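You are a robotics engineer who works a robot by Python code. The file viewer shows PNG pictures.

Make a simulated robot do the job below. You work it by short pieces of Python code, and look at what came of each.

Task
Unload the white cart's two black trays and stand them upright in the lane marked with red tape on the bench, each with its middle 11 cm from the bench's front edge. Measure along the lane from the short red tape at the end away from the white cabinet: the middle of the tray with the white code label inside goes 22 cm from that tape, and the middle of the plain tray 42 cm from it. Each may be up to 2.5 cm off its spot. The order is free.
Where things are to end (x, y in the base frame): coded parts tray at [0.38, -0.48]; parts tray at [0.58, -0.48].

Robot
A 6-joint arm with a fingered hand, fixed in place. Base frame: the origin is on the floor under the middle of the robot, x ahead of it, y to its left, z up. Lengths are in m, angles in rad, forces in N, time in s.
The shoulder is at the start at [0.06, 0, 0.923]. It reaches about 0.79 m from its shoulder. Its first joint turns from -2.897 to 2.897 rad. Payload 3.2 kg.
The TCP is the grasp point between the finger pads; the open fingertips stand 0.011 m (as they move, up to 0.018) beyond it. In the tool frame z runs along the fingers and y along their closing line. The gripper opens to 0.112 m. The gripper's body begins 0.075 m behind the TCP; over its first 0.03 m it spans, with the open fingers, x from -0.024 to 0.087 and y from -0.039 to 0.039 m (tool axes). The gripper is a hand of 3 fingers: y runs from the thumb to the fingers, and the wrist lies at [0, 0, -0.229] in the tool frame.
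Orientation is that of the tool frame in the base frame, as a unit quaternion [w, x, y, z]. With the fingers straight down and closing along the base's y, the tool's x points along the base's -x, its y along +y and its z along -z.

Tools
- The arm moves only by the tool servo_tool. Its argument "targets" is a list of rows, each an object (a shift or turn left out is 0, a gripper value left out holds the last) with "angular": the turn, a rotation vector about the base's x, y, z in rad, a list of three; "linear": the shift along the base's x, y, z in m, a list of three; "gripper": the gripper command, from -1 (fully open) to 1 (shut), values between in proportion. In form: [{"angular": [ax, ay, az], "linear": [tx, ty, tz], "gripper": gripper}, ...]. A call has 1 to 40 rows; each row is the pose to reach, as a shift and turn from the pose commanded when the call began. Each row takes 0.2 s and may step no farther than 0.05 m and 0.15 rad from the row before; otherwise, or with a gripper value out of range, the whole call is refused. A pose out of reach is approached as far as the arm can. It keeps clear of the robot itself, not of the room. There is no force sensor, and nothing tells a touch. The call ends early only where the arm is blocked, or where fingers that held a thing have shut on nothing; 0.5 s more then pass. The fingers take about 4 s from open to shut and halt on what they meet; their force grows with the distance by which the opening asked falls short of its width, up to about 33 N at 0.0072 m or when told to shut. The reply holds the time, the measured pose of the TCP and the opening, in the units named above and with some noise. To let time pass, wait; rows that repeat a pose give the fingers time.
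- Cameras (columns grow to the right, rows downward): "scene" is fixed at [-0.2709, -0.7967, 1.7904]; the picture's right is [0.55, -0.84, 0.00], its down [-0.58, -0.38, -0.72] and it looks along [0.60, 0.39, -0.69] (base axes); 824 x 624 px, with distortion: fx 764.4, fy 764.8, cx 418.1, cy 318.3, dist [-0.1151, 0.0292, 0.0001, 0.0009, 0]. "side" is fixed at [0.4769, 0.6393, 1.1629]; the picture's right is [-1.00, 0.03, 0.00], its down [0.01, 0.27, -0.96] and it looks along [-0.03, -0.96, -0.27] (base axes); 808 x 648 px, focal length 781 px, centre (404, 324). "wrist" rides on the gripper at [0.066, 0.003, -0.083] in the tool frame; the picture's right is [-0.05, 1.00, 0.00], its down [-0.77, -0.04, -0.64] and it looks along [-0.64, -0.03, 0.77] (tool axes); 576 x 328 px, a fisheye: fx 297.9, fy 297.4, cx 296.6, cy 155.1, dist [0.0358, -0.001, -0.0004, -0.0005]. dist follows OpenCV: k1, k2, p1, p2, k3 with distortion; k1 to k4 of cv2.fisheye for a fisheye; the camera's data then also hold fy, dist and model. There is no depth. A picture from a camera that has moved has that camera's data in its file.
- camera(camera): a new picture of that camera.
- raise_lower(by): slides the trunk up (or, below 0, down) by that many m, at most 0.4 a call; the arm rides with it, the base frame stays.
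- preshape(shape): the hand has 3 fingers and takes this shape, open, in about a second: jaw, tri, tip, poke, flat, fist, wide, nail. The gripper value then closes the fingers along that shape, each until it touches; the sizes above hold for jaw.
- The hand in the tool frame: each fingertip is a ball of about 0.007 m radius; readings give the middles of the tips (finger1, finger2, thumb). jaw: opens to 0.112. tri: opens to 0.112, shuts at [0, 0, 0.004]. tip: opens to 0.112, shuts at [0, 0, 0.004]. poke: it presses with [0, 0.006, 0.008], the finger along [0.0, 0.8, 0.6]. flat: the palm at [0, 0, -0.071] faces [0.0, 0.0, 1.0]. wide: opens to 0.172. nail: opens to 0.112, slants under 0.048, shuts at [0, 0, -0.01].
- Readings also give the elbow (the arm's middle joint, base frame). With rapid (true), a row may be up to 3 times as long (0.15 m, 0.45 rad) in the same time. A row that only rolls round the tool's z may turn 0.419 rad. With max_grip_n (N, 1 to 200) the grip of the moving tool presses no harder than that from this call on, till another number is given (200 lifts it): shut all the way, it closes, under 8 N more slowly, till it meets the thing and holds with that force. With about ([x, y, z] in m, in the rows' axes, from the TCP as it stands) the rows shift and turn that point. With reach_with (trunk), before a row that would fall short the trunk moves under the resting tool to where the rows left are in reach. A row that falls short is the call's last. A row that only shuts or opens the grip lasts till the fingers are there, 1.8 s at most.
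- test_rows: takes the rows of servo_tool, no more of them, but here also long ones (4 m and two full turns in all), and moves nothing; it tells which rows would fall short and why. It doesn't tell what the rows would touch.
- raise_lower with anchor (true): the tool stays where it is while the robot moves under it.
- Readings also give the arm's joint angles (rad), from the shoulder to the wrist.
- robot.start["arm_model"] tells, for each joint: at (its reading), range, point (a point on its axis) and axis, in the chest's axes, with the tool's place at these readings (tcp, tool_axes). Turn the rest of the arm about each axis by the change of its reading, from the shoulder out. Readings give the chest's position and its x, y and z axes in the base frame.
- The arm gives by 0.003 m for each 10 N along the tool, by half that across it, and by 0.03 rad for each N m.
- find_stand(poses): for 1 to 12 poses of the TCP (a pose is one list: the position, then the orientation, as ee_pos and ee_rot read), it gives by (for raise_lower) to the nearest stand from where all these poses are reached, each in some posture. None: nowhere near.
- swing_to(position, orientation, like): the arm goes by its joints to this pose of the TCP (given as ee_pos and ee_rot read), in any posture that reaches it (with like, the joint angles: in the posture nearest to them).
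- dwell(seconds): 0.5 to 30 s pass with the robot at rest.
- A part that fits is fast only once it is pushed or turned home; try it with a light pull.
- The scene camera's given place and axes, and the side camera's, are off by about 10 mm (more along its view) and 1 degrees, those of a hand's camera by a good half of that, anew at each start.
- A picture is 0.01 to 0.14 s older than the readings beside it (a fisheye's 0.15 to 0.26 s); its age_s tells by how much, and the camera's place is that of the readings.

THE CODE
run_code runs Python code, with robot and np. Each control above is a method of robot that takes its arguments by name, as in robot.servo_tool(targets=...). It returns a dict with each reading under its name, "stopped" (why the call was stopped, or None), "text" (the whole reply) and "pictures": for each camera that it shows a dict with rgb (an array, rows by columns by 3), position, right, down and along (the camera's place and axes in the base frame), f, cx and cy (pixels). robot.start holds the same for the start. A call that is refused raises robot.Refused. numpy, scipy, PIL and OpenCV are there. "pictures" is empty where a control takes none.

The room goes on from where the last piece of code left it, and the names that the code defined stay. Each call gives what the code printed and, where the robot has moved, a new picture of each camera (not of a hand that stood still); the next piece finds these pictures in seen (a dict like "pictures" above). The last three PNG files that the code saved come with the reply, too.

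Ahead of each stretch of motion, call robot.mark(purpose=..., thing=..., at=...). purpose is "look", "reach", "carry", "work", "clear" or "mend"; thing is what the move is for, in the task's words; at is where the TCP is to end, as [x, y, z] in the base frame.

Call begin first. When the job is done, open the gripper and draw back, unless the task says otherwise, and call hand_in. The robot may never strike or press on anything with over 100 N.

Request:
begin()

```text
The code runs in /workdir/runs/start0.
t: 0.0
ee_pos: [0.3965, 0.0944, 1.1015]
ee_rot: [0.0, 0.0, 1.0, 0.001]
width: 0.1123
shape: jaw
fingertips: [[0.0103, 0.0611, 0.0054], [-0.0102, 0.0616, 0.0042], [0.0, -0.0629, 0.0041]]
joint angles: [-0.271, 0.325, 0.0, 0.82, -1.107, 2.653, -2.407]
elbow: [0.1811, 0.0332, 1.1916]
trunk travel left (down, up): [-0.406, 0.184]
chest position: [0.0006, -0.0002, 0.9229]
chest axes: [[1.0, -0.0002, 0.0], [0.0002, 1.0, -0.0001], [0.0, 0.0001, 1.0]]
at 0 s; pictures: scene, wrist, side
```

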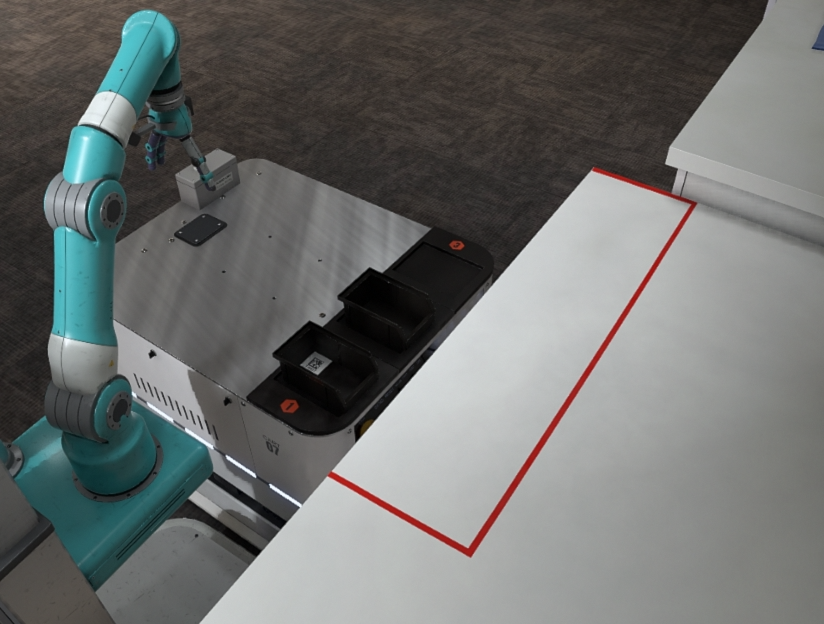

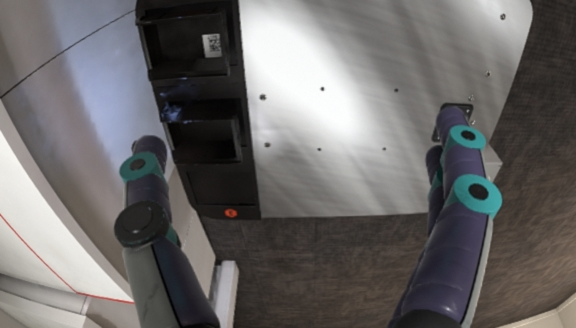

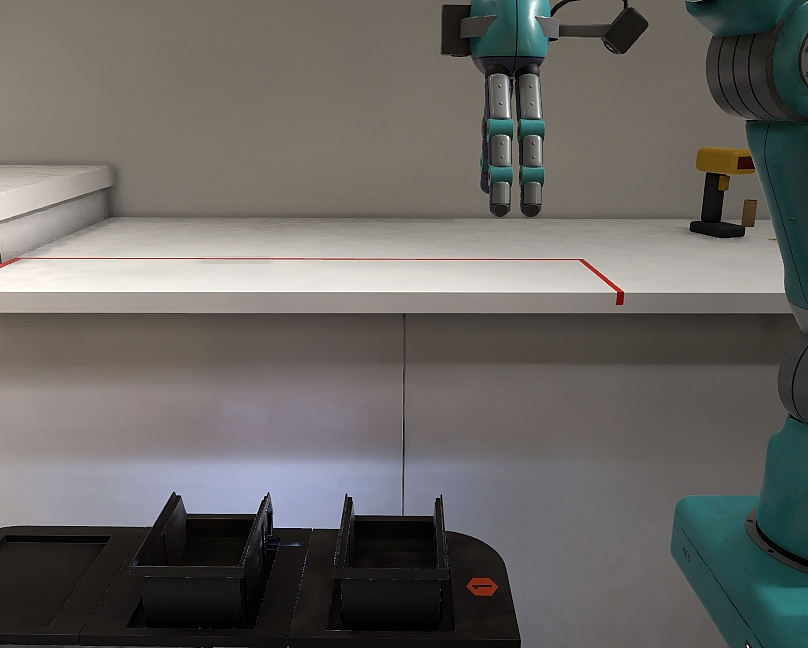

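```python
import cv2, json
from PIL import Image
s=robot.start
for k,v in s.items():
    if k!='pictures': print(k, v)
for n,p in s['pictures'].items():
    print(n,{k:v for k,v in p.items() if k!='rgb'})
def crop(rgb,box,sc,name,gamma=1.0):
    x0,y0,x1,y1=box
    im=rgb[y0:y1,x0:x1].astype(np.float32)/255
    im=(im**gamma*255).astype(np.uint8)
    im=cv2.resize(im,None,fx=sc,fy=sc,interpolation=cv2.INTER_CUBIC)
    Image.fromarray(im).save(name)
P=s['pictures']
crop(P['scene']['rgb'],(240,220,510,450),4,'a.png',0.5)
crop(P['side']['rgb'],(100,470,530,648),3,'b.png',0.5)
crop(P['wrist']['rgb'],(110,0,290,230),5,'c.png',0.5)
```

```text
stopped None
text t: 0.0
ee_pos: [0.3965, 0.0944, 1.1015]
ee_rot: [0.0, 0.0, 1.0, 0.001]
width: 0.1123
shape: jaw
fingertips: [[0.0103, 0.0611, 0.0054], [-0.0102, 0.0616, 0.0042], [0.0, -0.0629, 0.0041]]
joint angles: [-0.271, 0.325, 0.0, 0.82, -1.107, 2.653, -2.407]
elbow: [0.1811, 0.0332, 1.1916]
trunk travel left (down, up): [-0.406, 0.184]
chest position: [0.0006, -0.0002, 0.9229]
chest axes: [[1.0, -0.0002, 0.0], [0.0002, 1.0, -0.0001], [0.0, 0.0001, 1.0]]
t 0.0
ee_pos [0.3965, 0.0944, 1.1015]
ee_rot [0.0, 0.0, 1.0, 0.001]
width 0.1123
shape jaw
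fingertips [[0.0103, 0.0611, 0.0054], [-0.0102, 0.0616, 0.0042], [0.0, -0.0629, 0.0041]]
joint angles [-0.271, 0.325, 0.0, 0.82, -1.107, 2.653, -2.407]
elbow [0.1811, 0.0332, 1.1916]
trunk travel left (down, up) [-0.406, 0.184]
chest position [0.0006, -0.0002, 0.9229]
chest axes [[1.0, -0.0002, 0.0], [0.0002, 1.0, -0.0001], [0.0, 0.0001, 1.0]]
arm_model {'at': [-0.27053, 0.32428, 0.0, 0.82065, -1.10689, 2.65307, -2.40663], 'range': [[-2.86234, 2.86234], [-1.46608, 2.05949], [0.0, 0.0], [0.03491, 2.56563], [-2.86234, 2.86234], [-2.86234, 2.86234], [-3.00197, 3.00197]], 'point': [[0.06, -0.0001, -0.1522], [0.06, -0.0001, 0.0001], [0.0873, 0.0075, 0.0842], [0.1818, 0.0337, 0.2696], [0.2417, 0.0503, 0.335], [0.3976, 0.0935, 0.4084], [0.3976, 0.0936, 0.3384]], 'axis': [[0.0, 0.0001, -1.0], [-0.2672, 0.9636, 0.0001], [0.0, 0.0, 0.0], [-0.2672, 0.9636, 0.0001], [0.8776, 0.2433, 0.4131], [0.6437, 0.5806, -0.4986], [0.0008, 0.0018, -1.0]], 'slides': [False, False, False, False, False, False, False], 'tcp': [0.3978, 0.0939, 0.1797], 'tool_axes': [[-1.0, 0.0016, -0.0008], [0.0016, 1.0, 0.0018], [0.0008, 0.0018, -1.0]]}
scene {'position': array([-0.2709, -0.7967,  1.7904]), 'right': array([ 0.5465, -0.8374,  0.    ]), 'down': array([-0.5806, -0.3789, -0.7206]), 'along': array([ 0.6035,  0.3938, -0.6934]), 'f': 764.4, 'cx': 418.1, 'cy': 318.3, 'fy': 764.8, 'dist': array([-1.151e-01,  2.920e-02,  1.000e-04,  9.000e-04,  0.000e+00]), 'model': 'radial', 'age_s': 0.101}
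wrist {'position': array([0.3313, 0.0974, 1.1851]), 'right': array([0.0479, 0.9988, 0.0012]), 'down': array([ 0.7714, -0.0378,  0.6352]), 'along': array([ 0.6346, -0.0296, -0.7723]), 'f': 297.9, 'cx': 296.6, 'cy': 155.1, 'fy': 297.4, 'dist': array([ 0.0358, -0.001 , -0.0004, -0.0005]), 'model': 'fisheye', 'age_s': 0.186}
side {'position': array([0.4769, 0.6393, 1.1629]), 'right': array([-0.9997,  0.0262,  0.    ]), 'down': array([ 0.007 ,  0.2672, -0.9636]), 'along': array([-0.0252, -0.9633, -0.2673]), 'f': 781.4, 'cx': 404.0, 'cy': 324.0, 'age_s': 0.08}
at 0 s; pictures: a.png, b.png, c.png
```

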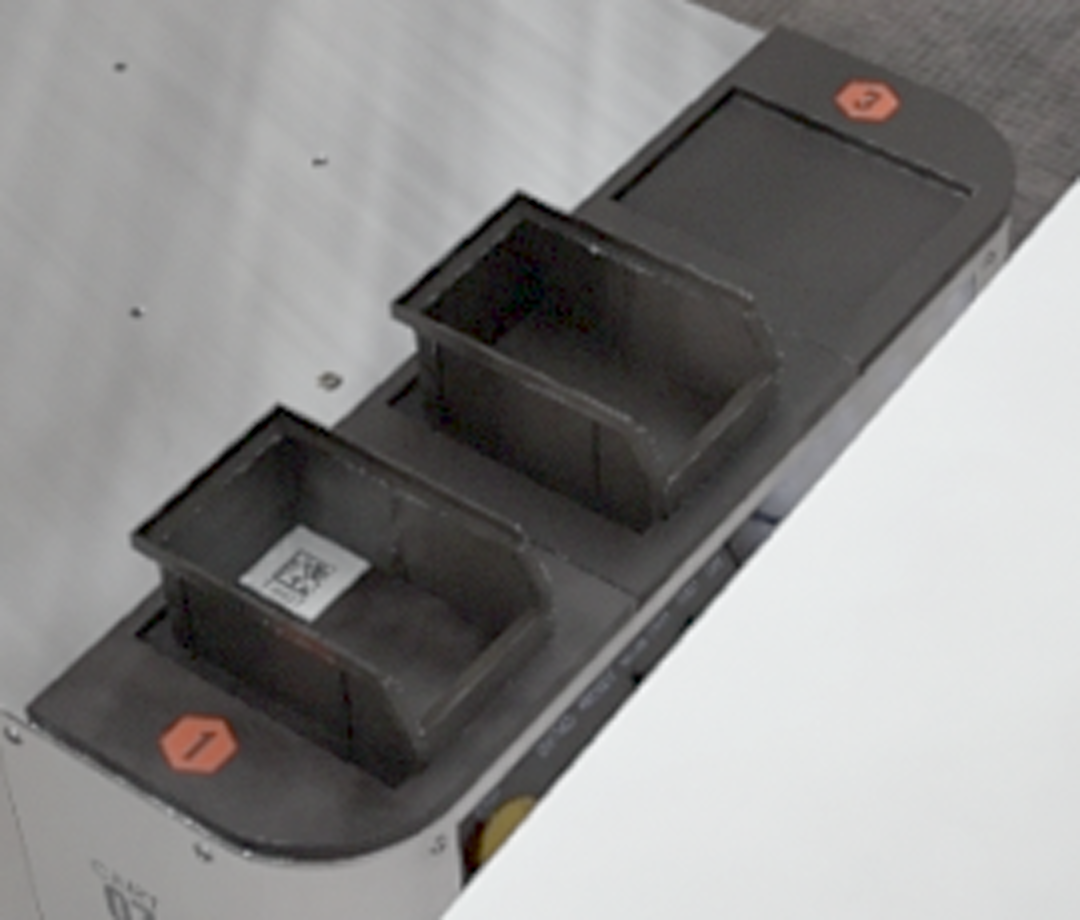

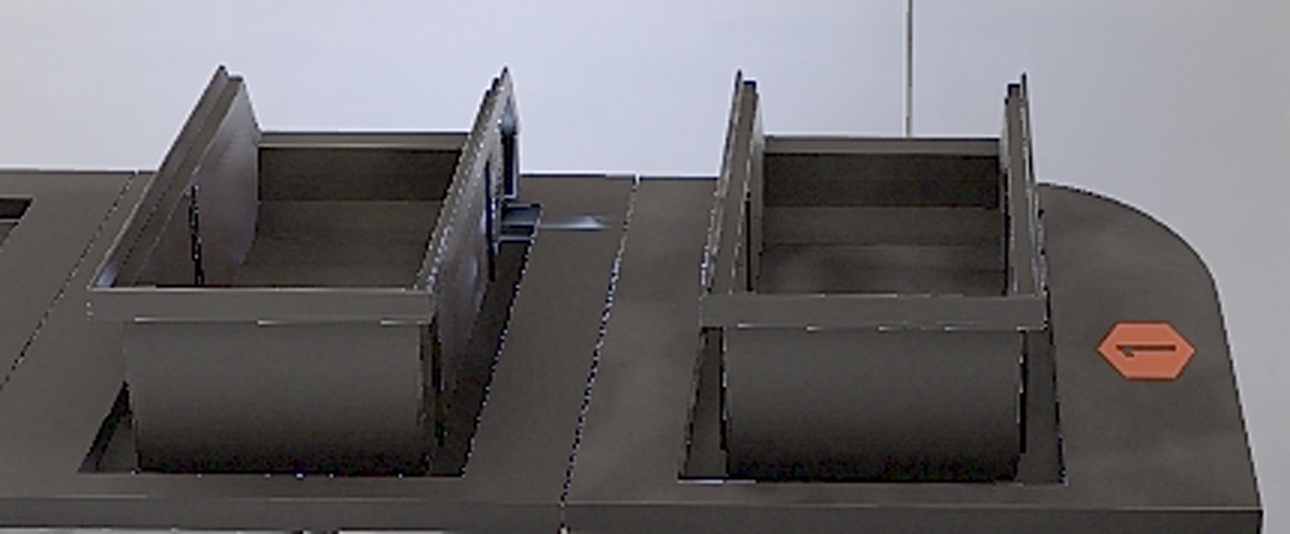

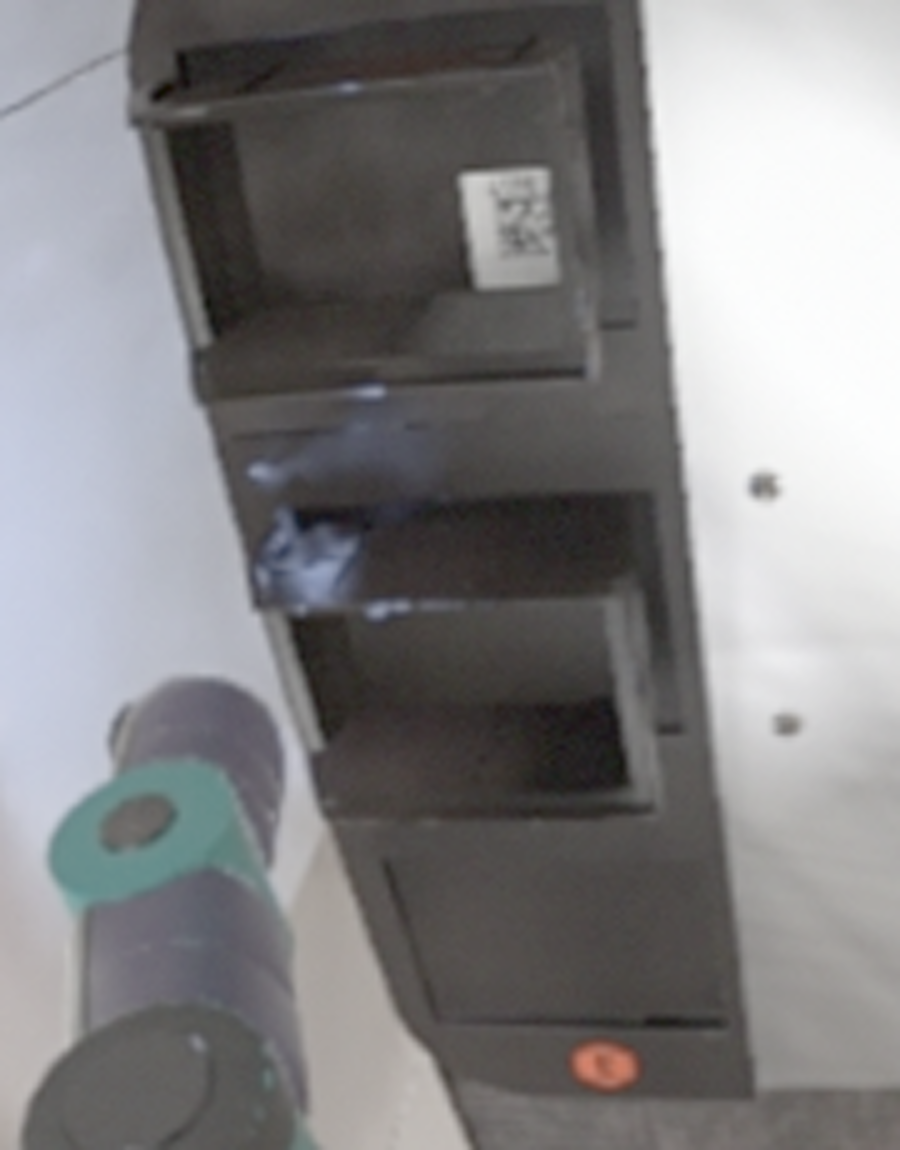

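```python
from scipy.spatial.transform import Rotation as Ro
from scipy.optimize import least_squares
def K(p): return np.array([[p['f'],0,p['cx']],[0,p.get('fy',p['f']),p['cy']],[0,0,1]])
def RW(p): return np.array([p['right'],p['down'],p['along']]).T
def ray(p,uv):
    uv=np.array(uv,float).reshape(1,1,2)
    m=p.get('model')
    if m=='fisheye': n=cv2.fisheye.undistortPoints(uv,K(p),np.array(p['dist']))
    elif m=='radial': n=cv2.undistortPoints(uv,K(p),np.array(p['dist']))
    else: n=cv2.undistortPoints(uv,K(p),None)
    d=RW(p)@np.array([n[0,0,0],n[0,0,1],1.]); return np.array(p['position']),d/np.linalg.norm(d)
def proj(p,X):
    X=np.atleast_2d(np.array(X,float)); c=(X-p['position'])@RW(p)
    m=p.get('model'); z=np.zeros(3)
    if m=='fisheye': u,_=cv2.fisheye.projectPoints(c.reshape(-1,1,3),z,z,K(p),np.array(p['dist']))
    else: u,_=cv2.projectPoints(c.reshape(-1,1,3),z,z,K(p),np.array(p['dist']) if m else None)
    return u.reshape(-1,2)
def onz(p,uv,z):
    o,d=ray(p,uv); return o+d*(z-o[2])/d[2]
def tri(obs):
    A=np.zeros((3,3));b=np.zeros(3)
    for p,uv in obs:
        o,d=ray(p,uv);M=np.eye(3)-np.outer(d,d);A+=M;b+=M@o
    X=np.linalg.solve(A,b)
    return X,[np.round(proj(p,X)[0]-uv,1) for p,uv in obs]
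fa=lambda x,y:(240+(x+.5)/4-.5,220+(y+.5)/4-.5)
fb=lambda x,y:(100+(x+.5)/3-.5,470+(y+.5)/3-.5)
fc=lambda x,y:(110+(x+.5)/5-.5,0+(y+.5)/5-.5)
pts={
'A_back_near':dict(scene=fa(132,541),side=fb(1046,296)),
'A_back_far':dict(scene=fa(279,405),side=fb(701,294),wrist=fc(597,378)),
'B_back_near':dict(scene=fa(391,304),side=fb(431,291),wrist=fc(637,592)),
'B_back_far':dict(scene=fa(521,191),side=fb(89,288),wrist=fc(657,808)),
'A_front_far':dict(scene=fa(521,526),side=fb(740,71)),
'A_front_near':dict(scene=fa(386,677),side=fb(1025,73)),
'B_front_far':dict(scene=fa(751,293),side=fb(222,66)),
'B_front_near':dict(scene=fa(636,421),side=fb(506,67)),
'hex1':dict(scene=fa(198,744),side=fb(1146,350)),
'hex3':dict(scene=fa(867,102),wrist=fc(604,1066)),
'tape_front':dict(scene=(330,474),side=(620,292)),
'tape_corner':dict(scene=(471,552),side=(582,260)),
'screw1':dict(scene=fa(329,381),wrist=fc(765,486)),
}
for k,v in pts.items():
    X,e=tri([(P[c],np.array(u)) for c,u in v.items()]); print(k,np.round(X,4),e)
crop(P['scene']['rgb'],(110,80,290,290),5,'a.png',0.7)
crop(P['side']['rgb'],(430,100,680,320),4,'b.png',0.7)
crop(P['wrist']['rgb'],(0,0,576,328),2.5,'c.png',0.7)
```

```text
A_back_near [ 0.4148 -0.02    0.7348] [array([ 1. , -0.8]), array([2.2, 1.2])]
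A_back_far [ 0.5247 -0.0219  0.7365] [array([ 1.1, -0.6]), array([2.8, 0.8]), array([0.5, 0.4])]
B_back_near [ 0.6112 -0.0232  0.7373] [array([0.1, 0.1]), array([2.4, 1.6]), array([-0.2,  1.6])]
B_back_far [ 0.7187 -0.0299  0.7367] [array([0.8, 1.3]), array([5.4, 0.9]), array([1.6, 3.2])]
A_front_far [ 0.521  -0.1709  0.7373] [array([ 0.3, -0.3]), array([0.5, 0.4])]
A_front_near [ 0.4122 -0.173   0.734 ] [array([ 0.3, -0.2]), array([0.4, 0.2])]
B_front_far [ 0.7178 -0.1748  0.74  ] [array([ 0.2, -0.3]), array([0.5, 0.4])]
B_front_near [ 0.6104 -0.1764  0.7371] [array([ 0.3, -0.4]), array([0.6, 0.5])]
hex1 [ 0.373  -0.086   0.6697] [array([ 1. , -0.7]), array([2. , 0.9])]
hex3 [ 0.9421 -0.1098  0.6822] [array([-0.5,  1.6]), array([0.1, 1.4])]
tape_front [ 0.1619 -0.3713  0.925 ] [array([-0.2,  0.2]), array([-0.4, -0.1])]
tape_corner [ 0.1614 -0.5906  0.9276] [array([-1.7,  1.7]), array([-1.7, -0.8])]
screw1 [0.6038 0.0184 0.668 ] [array([ 0.3, -0.3]), array([ 0.1, -0.4])]
at 0 s; pictures: a.png, b.png, c.png
```

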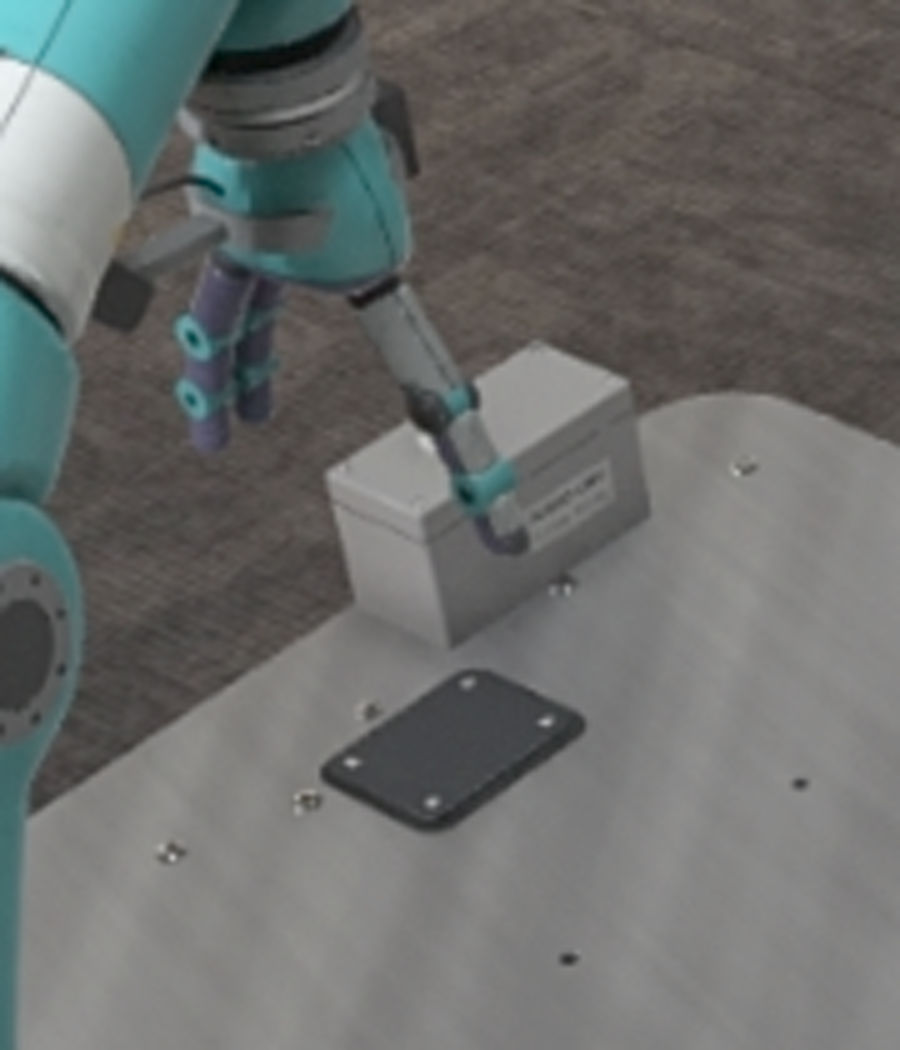

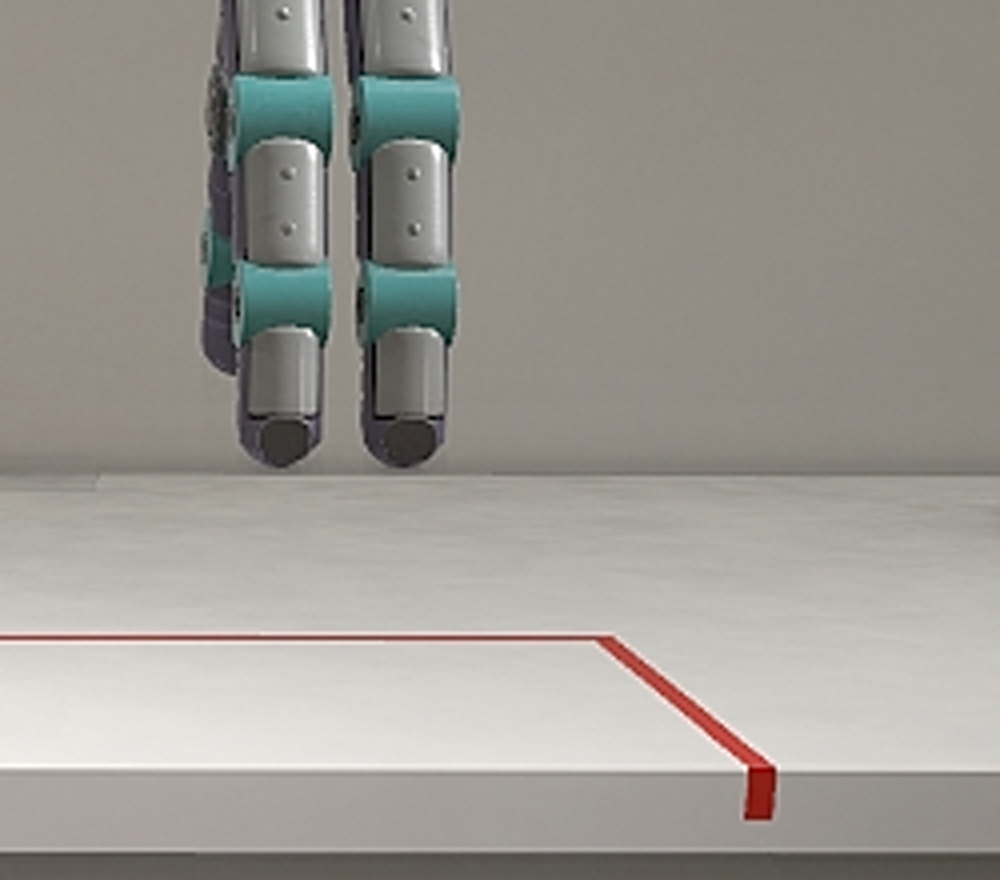

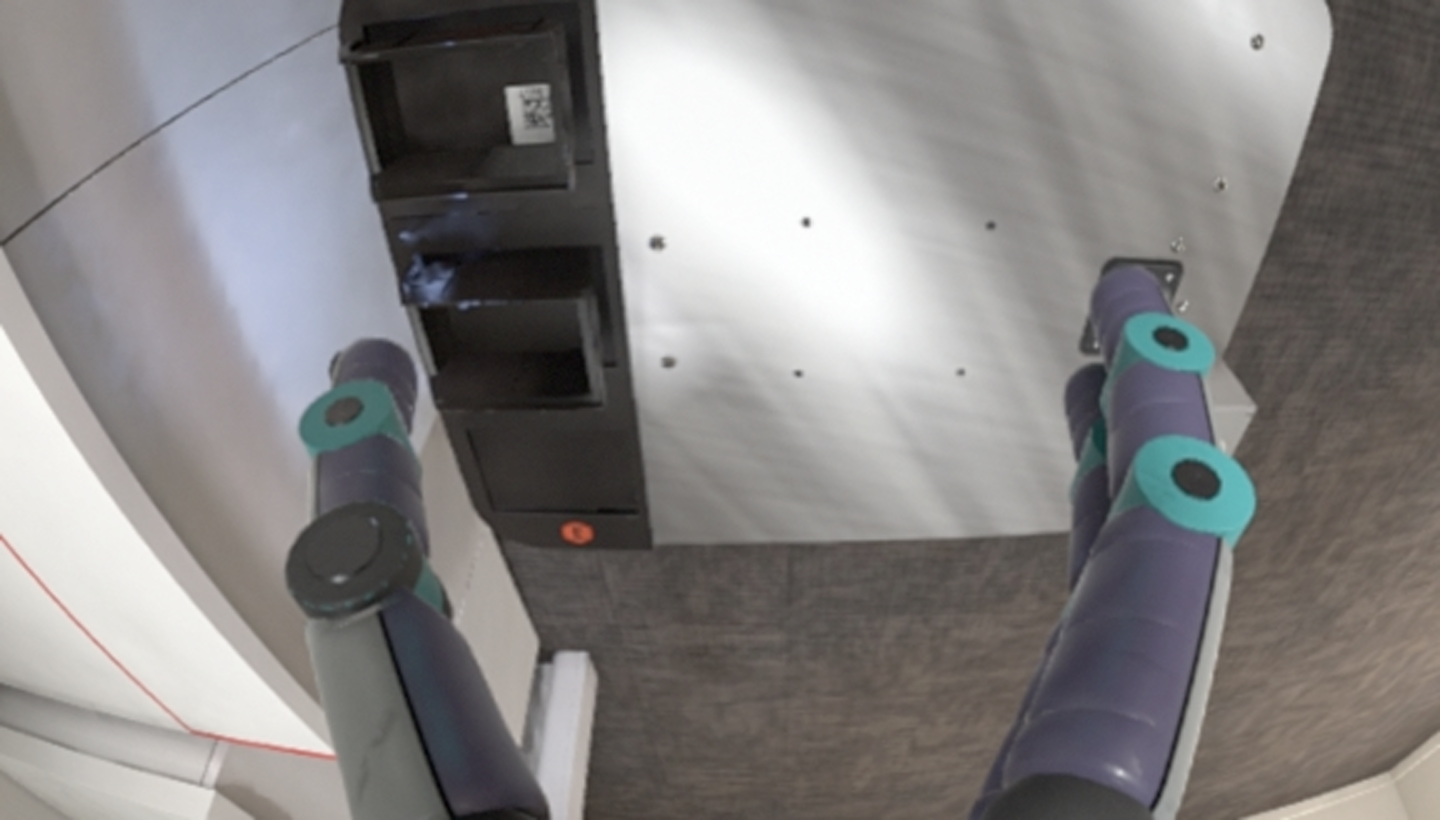

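```python
def avgpic(cam,n=5):
    ims=[]
    for i in range(n):
        r=robot.camera(camera=cam); p=r['pictures'][cam]; ims.append(p['rgb'].astype(np.float32))
    p=dict(p); p['rgb']=np.mean(ims,0); return p
P0={c:avgpic(c) for c in ['scene','side','wrist']}
am=s['arm_model']
def fk(q,dz=0):
    R=np.eye(3);t=np.zeros(3);pts=[]
    for i in range(7):
        a=np.array(am['axis'][i]);p=np.array(am['point'][i])
        pts.append(R@p+t)
        if np.linalg.norm(a)<.5: continue
        Ri=Ro.from_rotvec(a/np.linalg.norm(a)*(q[i]-am['at'][i])).as_matrix()
        t=t+R@(p-Ri@p);R=R@Ri
    c=np.array([0,0,0.9229+dz])
    return R@np.array(am['tcp'])+t+c,R@np.array(am['tool_axes']).T,np.array(pts)+c
idx=[0,1,3,4,5,6]
lo=np.array(am['range'])[idx,0];hi=np.array(am['range'])[idx,1]
def ik(X,R,q0,dz=0):
    def f(v):
        q=np.zeros(7);q[idx]=v;x,r,_=fk(q,dz)
        return np.r_[x-X,0.2*Ro.from_matrix(r@R.T).as_rotvec()]
    r=least_squares(f,np.clip(np.array(q0)[idx],lo+1e-3,hi-1e-3),bounds=(lo,hi))
    q=np.zeros(7);q[idx]=r.x;return q,np.linalg.norm(r.fun)
def Rg(th,ph,yaw=0):
    R0=np.array([[0,1,0],[1,0,0],[0,0,-1.]]).T
    return Ro.from_euler('z',yaw,degrees=True).as_matrix()@Ro.from_euler('x',-th,degrees=True).as_matrix()@Ro.from_euler('y',-ph,degrees=True).as_matrix()@R0
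print(Rg(30,10).round(3))
for th,ph in [(20,8),(30,8),(30,12),(35,8)]:
  print(th,ph)
  for nm,X,dz in [('pickA',(0.42,-0.085,0.715),0),('placeA',(0.332,-0.455,0.98),0.18),('pickB',(0.617,-0.09,0.715),0),('placeB',(0.532,-0.455,0.98),0.18),('overB',(0.532,-0.455,1.01),0.18)]:
    R=Rg(th,ph);q,e=ik(np.array(X),R,[0.3,0.8,0,0.8,-1.1,2,-1.5],dz)
    w=np.array(X)-0.229*R[:,2]
    print('  ',nm,q.round(2),round(e,4),round(np.linalg.norm(w-[0.06,0,0.923+dz]),4))
crop(P0['scene']['rgb'],(260,305,390,430),8,'a.png',0.5)
crop(P0['side']['rgb'],(320,480,470,640),7,'b.png',0.5)
crop(P0['scene']['rgb'],(130,115,230,200),10,'c.png',0.7)
```

```text
[[ 0.     0.985  0.174]
 [ 0.866  0.087 -0.492]
 [-0.5    0.15  -0.853]]
20 8
   pickA [ 0.02  0.58  0.    2.14 -1.06  0.5   0.69] 0.0 0.3283
   placeA [ 1.    0.68  0.    1.49 -0.3   0.7  -1.13] 0.0 0.4563
   pickB [ 0.02  1.11  0.    0.96 -0.73  1.12 -0.12] 0.0 0.5253
   placeB [ 0.71  1.31  0.    0.24 -0.58  1.41 -1.11] 0.0171 0.5868
   overB [ 0.71  1.26  0.    0.24 -0.6   1.46 -1.14] 0.0205 0.5921
30 8
   pickA [-0.09  0.63  0.    2.13 -1.33  0.68  0.92] 0.0 0.3296
   placeA [ 0.96  0.62  0.    1.68 -0.6   0.43 -0.69] 0.0 0.424
   pickB [-0.04  1.14  0.    0.96 -0.96  1.18  0.02] 0.0 0.5258
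   placeB [ 0.66  1.33  0.    0.24 -0.72  1.35 -1.  ] 0.0006 0.562
   overB [ 0.66  1.27  0.    0.24 -0.73  1.4  -1.04] 0.0037 0.5667
30 12
   pickA [-0.09  0.61  0.    2.2  -1.51  0.63  1.13] 0.0 0.3139
   placeA [ 0.99  0.6   0.    1.72 -0.43  0.33 -0.83] 0.0 0.416
   pickB [-0.04  1.08  0.    1.1  -0.98  1.02  0.16] 0.0 0.5101
   placeB [ 0.68  1.14  0.    0.64 -0.61  1.03 -0.86] 0.0 0.5503
   overB [ 0.68  1.13  0.    0.54 -0.62  1.15 -0.94] 0.0 0.5549
35 8
   pickA [-0.14  0.67  0.    2.12 -1.41  0.78  0.98] 0.0 0.332
   placeA [ 0.93  0.6   0.    1.76 -0.96  0.34 -0.28] 0.0 0.4089
   pickB [-0.08  1.17  0.    0.94 -1.07  1.23  0.08] 0.0 0.5271
   placeB [ 0.64  1.16  0.    0.63 -0.78  1.06 -0.74] 0.0 0.5507
   overB [ 0.64  1.15  0.    0.54 -0.78  1.17 -0.84] 0.0 0.5549
at 0 s; pictures: a.png, b.png, c.png
```

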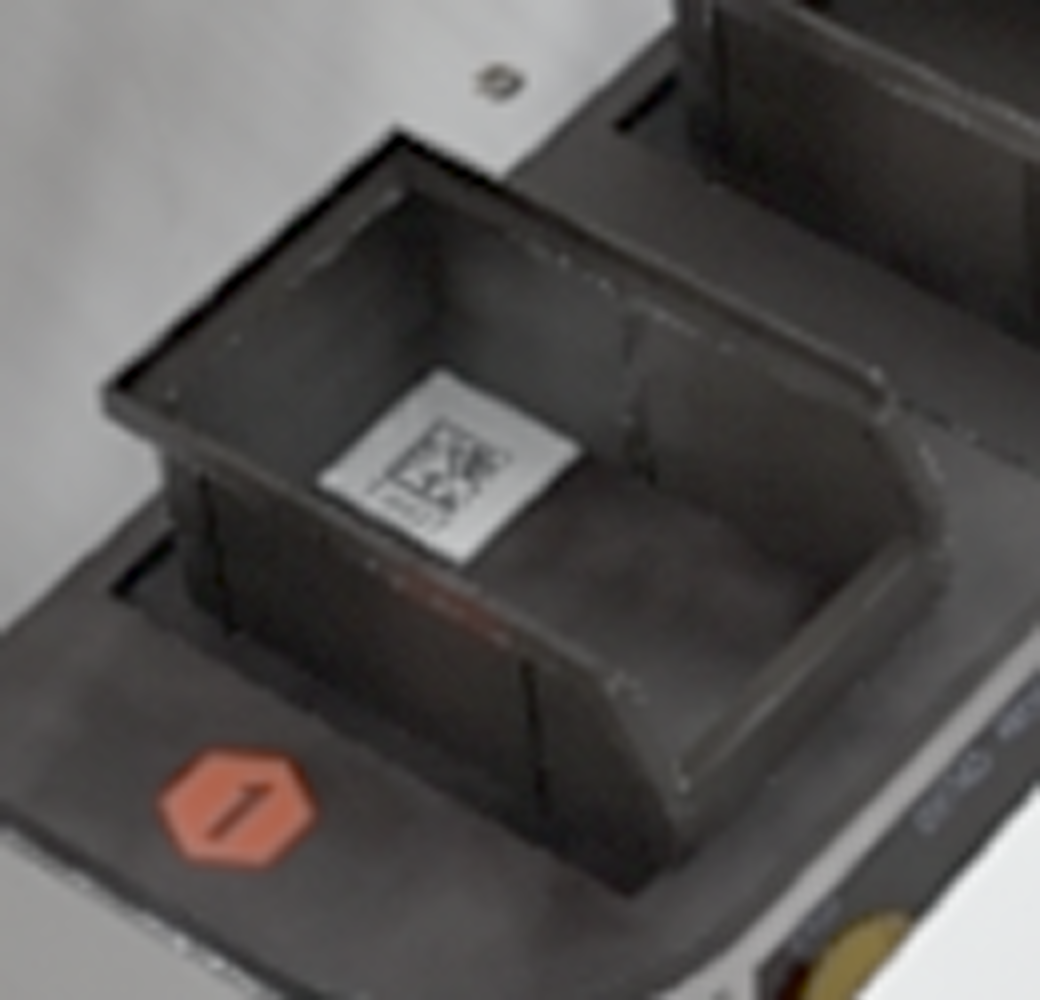

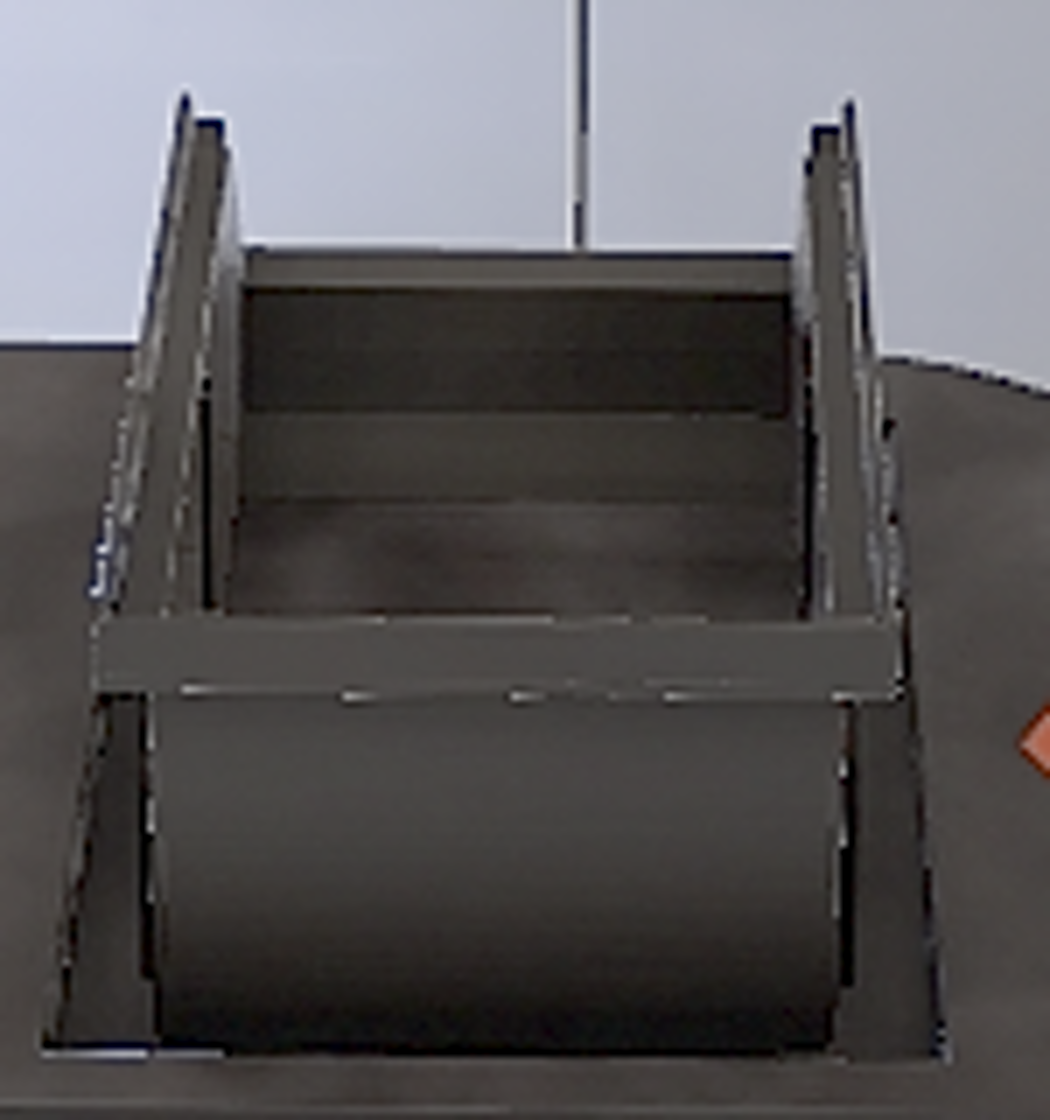

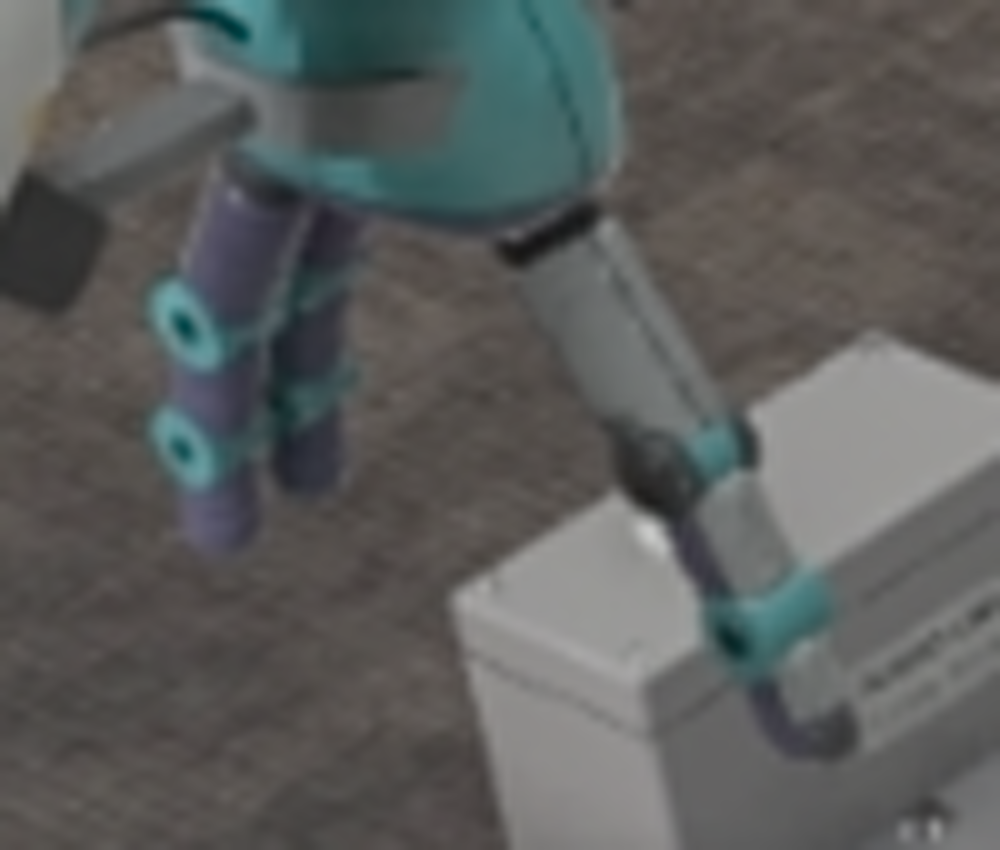

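```python
def mk(x0,y0,sc): return lambda x,y:np.array((x0+(x+.5)/sc-.5,y0+(y+.5)/sc-.5))
def q2R(q): return Ro.from_quat([q[1],q[2],q[3],q[0]]).as_matrix()
ga=mk(260,305,8);gb=mk(320,480,7);gc=mk(130,115,10);ha=mk(110,80,5);hb=mk(430,100,4);hc=mk(0,0,2.5)
R0=q2R(s['ee_rot']);X0=np.array(s['ee_pos'])
tips=[X0+R0@np.array(t) for t in [[0.01,0.062,0.004],[-0.01,0.062,0.004],[0,-0.063,0.0035]]]
# name, prior (xyz with None), sigma, observations
F=[]
def add(n,obs,pri=None,sg=0.001): F.append((n,[(c,(P[c] if p is None else p),np.array(u,float)) for c,p,u in obs],pri,sg))
S=lambda u,p=None:('scene',p,u);D=lambda u,p=None:('side',p,u);W=lambda u,p=None:('wrist',p,u)
add('f1',[S(gc(220,518)),D(hb(403,428))],tips[0],0.0015)
add('f2',[S(gc(308,462)),D(hb(280,428))],tips[1],0.0015)
add('th',[S(gc(817,720))],tips[2],0.0015)
add('tape_front',[S((330,474)),D(hb(762,768))],[0.16,-0.37,None],0.003)
add('tape_corner',[S((471,552)),D(hb(605,637))],[0.16,-0.59,None],0.003)
add('tape_corner2',[S((694,203)),W(hc(190,733))],[None,-0.59,None],0.003)
add('A_bn',[S(ga(103,390)),D(gb(902,620))])
add('A_bf',[S(ga(397,124)),D(gb(95,615)),W(fc(597,378))])
add('A_ff',[S(ga(880,370)),D(gb(185,94))])
add('A_fn',[S(ga(615,672)),D(gb(849,100))])
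add('B_bn',[S(fa(391,304)),D(fb(431,291)),W(fc(637,592))])
add('B_bf',[S(fa(521,191)),D(fb(89,288)),W(fc(657,812))])
add('B_ff',[S(fa(751,293)),D(fb(222,66))])
add('B_fn',[S(fa(636,421)),D(fb(506,67))])
add('hex1',[S(ga(236,808)),D(fb(1146,350))])
add('hex3',[S(fa(867,102)),W(fc(604,1066))])
add('screw1',[S(ga(500,80)),W(fc(765,486))])
add('hole1',[S(fa(137,313)),W(hc(806,222))])
add('hole2',[S(fa(320,161)),W(hc(798,373))])
add('hole3',[S(ha(569,959)),W(hc(991,225))])
add('hole4',[S(ha(799,783)),W(hc(961,372))])
add('screw2',[S(ha(171,853)),W(hc(1220,184))])
add('screw3',[S(ha(306,801)),W(hc(1178,244))])
add('lab1',[S(ga(583,450)),W(fc(473,290))])
add('lab2',[S(ga(460,566)),W(fc(459,173))])
cams=['scene','side','wrist']
def corr(c,p,cal):
    v=cal[cams.index(c)*6:][:6];q=dict(p);R=RW(p)
    u,_,vt=np.linalg.svd(R);R=u@vt
    q['position']=np.array(p['position'])+R@v[:3]
    R=R@Ro.from_rotvec(v[3:]).as_matrix();q['right'],q['down'],q['along']=R.T;return q
groups=[['tape_front','tape_corner','tape_corner2'],['A_bn','A_bf','A_ff','A_fn','B_bn','B_bf','B_ff','B_fn'],['hex1','hex3'],['screw1','hole1','hole2','hole3','hole4','screw2','screw3']]
def BA():
    init=[]
    for n,obs,pri,sg in F:
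        init.append(tri([(p,u) for c,p,u in obs])[0] if len(obs)>1 else np.array(pri))
    names=[f[0] for f in F]
    sig=np.r_[[.007,.007,.012,.012,.012,.012]*2,[.004,.004,.006,.007,.007,.007]]
    def f(v):
        cal=v[:18];X=v[18:].reshape(-1,3);r=[cal/sig]
        for (n,obs,pri,sg),x in zip(F,X):
            for c,p,u in obs: r.append((proj(corr(c,p,cal),x)[0]-u)/(1.0 if c=='wrist' else 0.6))
            if pri is not None: r.append([(x[i]-pri[i])/sg for i in range(3) if pri[i] is not None])
        for g in groups:
            z=np.array([X[names.index(n),2] for n in g]);r.append((z-z.mean())/0.001)
        return np.concatenate(r)
    r=least_squares(f,np.r_[np.zeros(18),np.ravel(init)],loss='soft_l1',x_scale=0.01)
    cal=r.x[:18];X=r.x[18:].reshape(-1,3)
    print(cal.reshape(3,6).round(4))
    for (n,obs,pri,sg),x in zip(F,X): print(n,x.round(4),[(proj(corr(c,p,cal),x)[0]-u).round(1).tolist() for c,p,u in obs])
    return cal,dict(zip(names,X))
cal,XP=BA()
Sc=corr('scene',P['scene'],cal);Sd=corr('side',P['side'],cal);Wr=corr('wrist',P['wrist'],cal)
for n,a,b in [('pip',gc(184,323),hc(1196,480)),('dip',gc(181,447),hc(1170,338)),('tdip',gc(732,636),hc(343,410))]:
    X,e=tri([(Sc,a),(Wr,b)]);print(n,(R0.T@(X-X0)).round(4),e)
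for n,a,b in [('lip near',ga(680,808),gb(790,255)),('lip far',ga(925,545),gb(246,250))]:
    X,e=tri([(Sc,a),(Sd,b)]);print(n,X.round(4),e)
```

```text
[[-0.0126  0.0027  0.0058 -0.0049  0.0109  0.0034]
 [-0.0008  0.0038 -0.0036 -0.0067  0.0005 -0.0097]
 [-0.0008  0.0008 -0.0093  0.0051  0.0117 -0.0011]]
f1 [0.3866 0.1568 1.0979] [[0.2, 0.0], [0.1, 0.0]]
f2 [0.406  0.1568 1.0978] [[-0.0, 0.2], [-0.1, -0.0]]
th [0.3969 0.0306 1.0974] [[-0.2, -0.1]]
tape_front [ 0.1602 -0.3708  0.9175] [[0.2, -0.3], [0.3, -0.1]]
tape_corner [ 0.1608 -0.5896  0.9187] [[-0.1, 0.1], [-0.1, 0.2]]
tape_corner2 [ 1.0481 -0.5902  0.9181] [[0.0, -0.1], [0.1, -0.5]]
A_bn [ 0.4147 -0.021   0.7241] [[-0.1, 0.4], [-0.2, 0.1]]
A_bf [ 0.5263 -0.0231  0.7239] [[0.3, -0.2], [0.2, 0.3], [-0.3, 0.5]]
A_ff [ 0.5213 -0.1729  0.7242] [[0.0, 0.3], [-0.1, 0.1]]
A_fn [ 0.4115 -0.1744  0.7227] [[-0.8, 0.2], [-0.3, -0.5]]
B_bn [ 0.6139 -0.0261  0.7235] [[-0.2, -0.1], [0.0, 0.1], [-2.3, 0.5]]
B_bf [ 0.725  -0.0303  0.7228] [[0.1, -0.3], [0.2, -0.1], [0.5, 1.3]]
B_ff [ 0.7204 -0.1782  0.7238] [[-0.0, 0.2], [-0.1, 0.0]]
B_fn [ 0.6115 -0.1791  0.7229] [[-0.2, -0.1], [-0.0, -0.2]]
hex1 [ 0.3716 -0.0877  0.6577] [[-0.0, -0.1], [0.0, -0.0]]
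hex3 [ 0.9614 -0.1092  0.658 ] [[0.1, 0.0], [0.4, -0.3]]
screw1 [0.6126 0.0203 0.646 ] [[-0.0, 0.1], [-0.0, 0.2]]
hole1 [0.5977 0.1429 0.6459] [[0.0, -0.2], [-0.1, -0.4]]
hole2 [0.755  0.1374 0.646 ] [[0.0, 0.1], [0.1, 0.1]]
hole3 [0.6031 0.2999 0.6459] [[0.0, -0.1], [-0.1, -0.2]]
hole4 [0.7601 0.2951 0.646 ] [[0.1, 0.0], [0.3, -0.1]]
screw2 [0.5566 0.517  0.6459] [[0.1, -0.1], [0.1, -0.2]]
screw3 [0.6198 0.4898 0.646 ] [[0.1, 0.1], [0.3, 0.2]]
lab1 [ 0.5131 -0.084   0.6522] [[0.1, -0.1], [0.1, -0.4]]
lab2 [ 0.466  -0.0814  0.6512] [[0.1, -0.1], [0.1, -0.4]]
pip [ 0.0151  0.051  -0.0409] [array([ 0.1, -0.5]), array([-0.6, -2.6])]
dip [ 0.0133  0.0627 -0.0122] [array([ 0.2, -0.2]), array([ 0.5, -1.3])]
tdip [ 0.0074 -0.0582 -0.0147] [array([ 0.1, -0.3]), array([ 0. , -1.2])]
lip near [ 0.4167 -0.1901  0.6828] [array([ 1.1, -1.1]), array([2.1, 1.2])]
lip far [ 0.5114 -0.1918  0.6842] [array([ 0.3, -0.3]), array([0.6, 0.4])]
at 0 s; pictures: none, as the robot has not moved
```

```python
from scipy.spatial.transform import Slerp
from scipy.interpolate import CubicSpline, PchipInterpolator
cur={'X':np.array(s['ee_pos']),'R':q2R(s['ee_rot']),'q':np.array(s['joint angles']),'dz':0.0,'g':-1.0}
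def gval(w): return float(np.clip(1-2*w/0.112,-1,1))
def ease(n): 
    t=np.arange(1,n+1)/n; return 0.35*t+0.65*(0.5-0.5*np.cos(np.pi*t))
def line(X,R,n,g=None,via=None,frm=None):
    Xa,Ra=(cur['X'],cur['R']) if frm is None else frm
    u=ease(n);sl=Slerp([0,1],Ro.from_matrix([Ra,R]))
    pts=np.array([Xa]+([] if via is None else list(via))+[X],float)
    d=np.r_[0,np.cumsum(np.linalg.norm(np.diff(pts,axis=0),axis=1)+1e-9)];sp=PchipInterpolator(d/d[-1],pts)
    g0=cur['g'];g=g0 if g is None else g
    return [(sp(min(t,1)),sl(min(t,1)).as_matrix(),g0+(g-g0)*min(1,t*1.15)) for t in u]
def rows(path):
    return [dict(linear=(x-cur['X']).tolist(),angular=Ro.from_matrix(r@cur['R'].T).as_rotvec().tolist(),gripper=float(g)) for x,r,g in path]
def sim(path,q=None,dz=None,every=1):
    q=cur['q'] if q is None else q;dz=cur['dz'] if dz is None else dz
    for i,(x,r,g) in enumerate(path):
        q,e=ik(x,r,q,dz)
        if i%every==0 or i==len(path)-1:
            pt=fk(q,dz)[2];print(i,x.round(3),q.round(2),round(e,4),'elb',pt[3].round(2),'wr',pt[5].round(2))
    return q
def upd(r):
    global last
    last=r;cur['q']=np.array(r['joint angles']);cur['dz']=r['chest position'][2]-0.9229
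    print(r['text']);print('stopped',r['stopped'],'err',(np.array(r['ee_pos'])-cur['X']).round(4),Ro.from_matrix(q2R(r['ee_rot'])@cur['R'].T).as_rotvec().round(3))
def go(path,**kw):
    r=robot.servo_tool(targets=rows(path),**kw)
    cur['X'],cur['R'],cur['g']=np.array(path[-1][0]),path[-1][1],path[-1][2]
    upd(r);return r
RA=Rg(30,10,-1.6);GA=np.array([0.421,-0.085,0.703])
preA=GA-0.075*RA[:,2]
pa=line(preA,RA,18,g=gval(0.045))
q=sim(pa,every=2)
print(robot.test_rows(targets=rows(pa))['text'])
q=sim(line(GA,RA,3,frm=(preA,RA)),q)
q=sim(line(np.array([0.332,-0.456,0.975]),RA,24,via=[(0.421,-0.085,0.76),(0.41,-0.13,0.94),(0.385,-0.25,1.02),(0.335,-0.44,1.01)],frm=(GA,RA)),q,every=2)
```

```text
0 [0.397 0.091 1.093] [-0.27  0.28  0.    0.93 -0.98  2.48 -2.24] 0.0 elb [0.17 0.03 1.2 ] wr [0.39 0.09 1.32]
2 [0.398 0.08  1.067] [-0.26  0.19  0.    1.17 -0.8   2.17 -1.92] 0.0 elb [0.15 0.02 1.21] wr [0.39 0.09 1.3 ]
4 [0.399 0.064 1.03 ] [-0.25  0.11  0.    1.42 -0.69  1.85 -1.58] 0.0 elb [0.12 0.02 1.21] wr [0.38 0.08 1.26]
6 [0.401 0.045 0.984] [-0.25  0.06  0.    1.67 -0.64  1.55 -1.21] 0.0 elb [0.11 0.01 1.22] wr [0.37 0.08 1.21]
8 [0.403 0.023 0.934] [-0.24  0.06  0.    1.88 -0.65  1.27 -0.8 ] 0.0 elb [0.11 0.01 1.22] wr [0.36 0.07 1.15]
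10 [0.405 0.002 0.884] [-0.24  0.12  0.    2.03 -0.74  1.06 -0.35] 0.0 elb [0.13 0.02 1.21] wr [0.36 0.07 1.1 ]
12 [ 0.406 -0.017  0.838] [-0.23  0.22  0.    2.13 -0.88  0.91  0.09] 0.0 elb [0.16 0.02 1.2 ] wr [0.36 0.07 1.04]
14 [ 0.408 -0.033  0.801] [-0.22  0.34  0.    2.16 -1.02  0.84  0.46] 0.0 elb [0.19 0.03 1.19] wr [0.37 0.07 1.  ]
16 [ 0.409 -0.044  0.775] [-0.21  0.43  0.    2.17 -1.13  0.81  0.71] 0.0 elb [0.21 0.03 1.18] wr [0.37 0.07 0.97]
17 [ 0.409 -0.048  0.767] [-0.21  0.46  0.    2.17 -1.16  0.81  0.78] 0.0 elb [0.22 0.03 1.17] wr [0.37 0.07 0.96]
every row is in reach
fingertips at the last pose, as now bent (base frame): [[0.472, -0.038, 0.768], [0.472, -0.056, 0.778], [0.349, -0.054, 0.755]]
0 [ 0.412 -0.058  0.749] [-0.17  0.51  0.    2.17 -1.22  0.75  0.86] 0.0 elb [0.23 0.03 1.16] wr [0.38 0.06 0.94]
1 [ 0.418 -0.075  0.721] [-0.12  0.61  0.    2.16 -1.34  0.69  0.99] 0.0 elb [0.25 0.02 1.15] wr [0.38 0.04 0.92]
2 [ 0.421 -0.085  0.703] [-0.09  0.67  0.    2.15 -1.43  0.66  1.07] 0.0 elb [0.27 0.02 1.13] wr [0.38 0.03 0.9 ]
0 [ 0.421 -0.085  0.714] [-0.09  0.63  0.    2.15 -1.38  0.67  1.01] 0.0 elb [0.26 0.02 1.14] wr [0.38 0.03 0.91]
2 [ 0.421 -0.085  0.746] [-0.09  0.53  0.    2.15 -1.26  0.72  0.84] 0.0 elb [0.24 0.02 1.16] wr [0.38 0.03 0.94]
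4 [ 0.421 -0.087  0.791] [-0.08  0.41  0.    2.13 -1.13  0.81  0.6 ] 0.0 elb [0.21 0.01 1.18] wr [0.38 0.03 0.99]
6 [ 0.418 -0.097  0.85 ] [-0.05  0.26  0.    2.07 -1.02  0.95  0.32] 0.0 elb [0.17 0.01 1.2 ] wr [0.38 0.02 1.04]
8 [ 0.413 -0.117  0.912] [ 0.01  0.14  0.    1.97 -0.96  1.12  0.03] 0.0 elb [ 0.13 -0.    1.21] wr [ 0.38 -0.    1.11]
10 [ 0.406 -0.149  0.965] [ 0.11  0.07  0.    1.85 -0.92  1.25 -0.23] 0.0 elb [ 0.11 -0.01  1.22] wr [ 0.37 -0.03  1.16]
12 [ 0.393 -0.211  1.01 ] [ 0.32  0.05  0.    1.69 -0.86  1.3  -0.54] 0.0 elb [ 0.11 -0.02  1.22] wr [ 0.36 -0.1   1.21]
14 [ 0.378 -0.277  1.02 ] [ 0.52  0.1   0.    1.6  -0.76  1.24 -0.75] 0.0 elb [ 0.11 -0.03  1.21] wr [ 0.34 -0.16  1.21]
16 [ 0.36  -0.347  1.018] [ 0.72  0.19  0.    1.49 -0.64  1.18 -0.96] 0.0 elb [ 0.13 -0.06  1.21] wr [ 0.32 -0.23  1.21]
18 [ 0.344 -0.404  1.015] [ 0.86  0.29  0.    1.35 -0.56  1.16 -1.12] 0.0 elb [ 0.14 -0.09  1.2 ] wr [ 0.31 -0.29  1.21]
20 [ 0.335 -0.438  1.01 ] [ 0.94  0.37  0.    1.25 -0.52  1.17 -1.21] 0.0 elb [ 0.14 -0.11  1.19] wr [ 0.3  -0.32  1.21]
22 [ 0.333 -0.452  0.987] [ 0.96  0.41  0.    1.28 -0.49  1.09 -1.2 ] 0.0 elb [ 0.15 -0.12  1.18] wr [ 0.3  -0.34  1.18]
23 [ 0.332 -0.456  0.975] [ 0.97  0.42  0.    1.31 -0.47  1.04 -1.18] 0.0 elb [ 0.15 -0.13  1.18] wr [ 0.3  -0.34  1.17]
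at 0 s; pictures: scene, wrist, side
```

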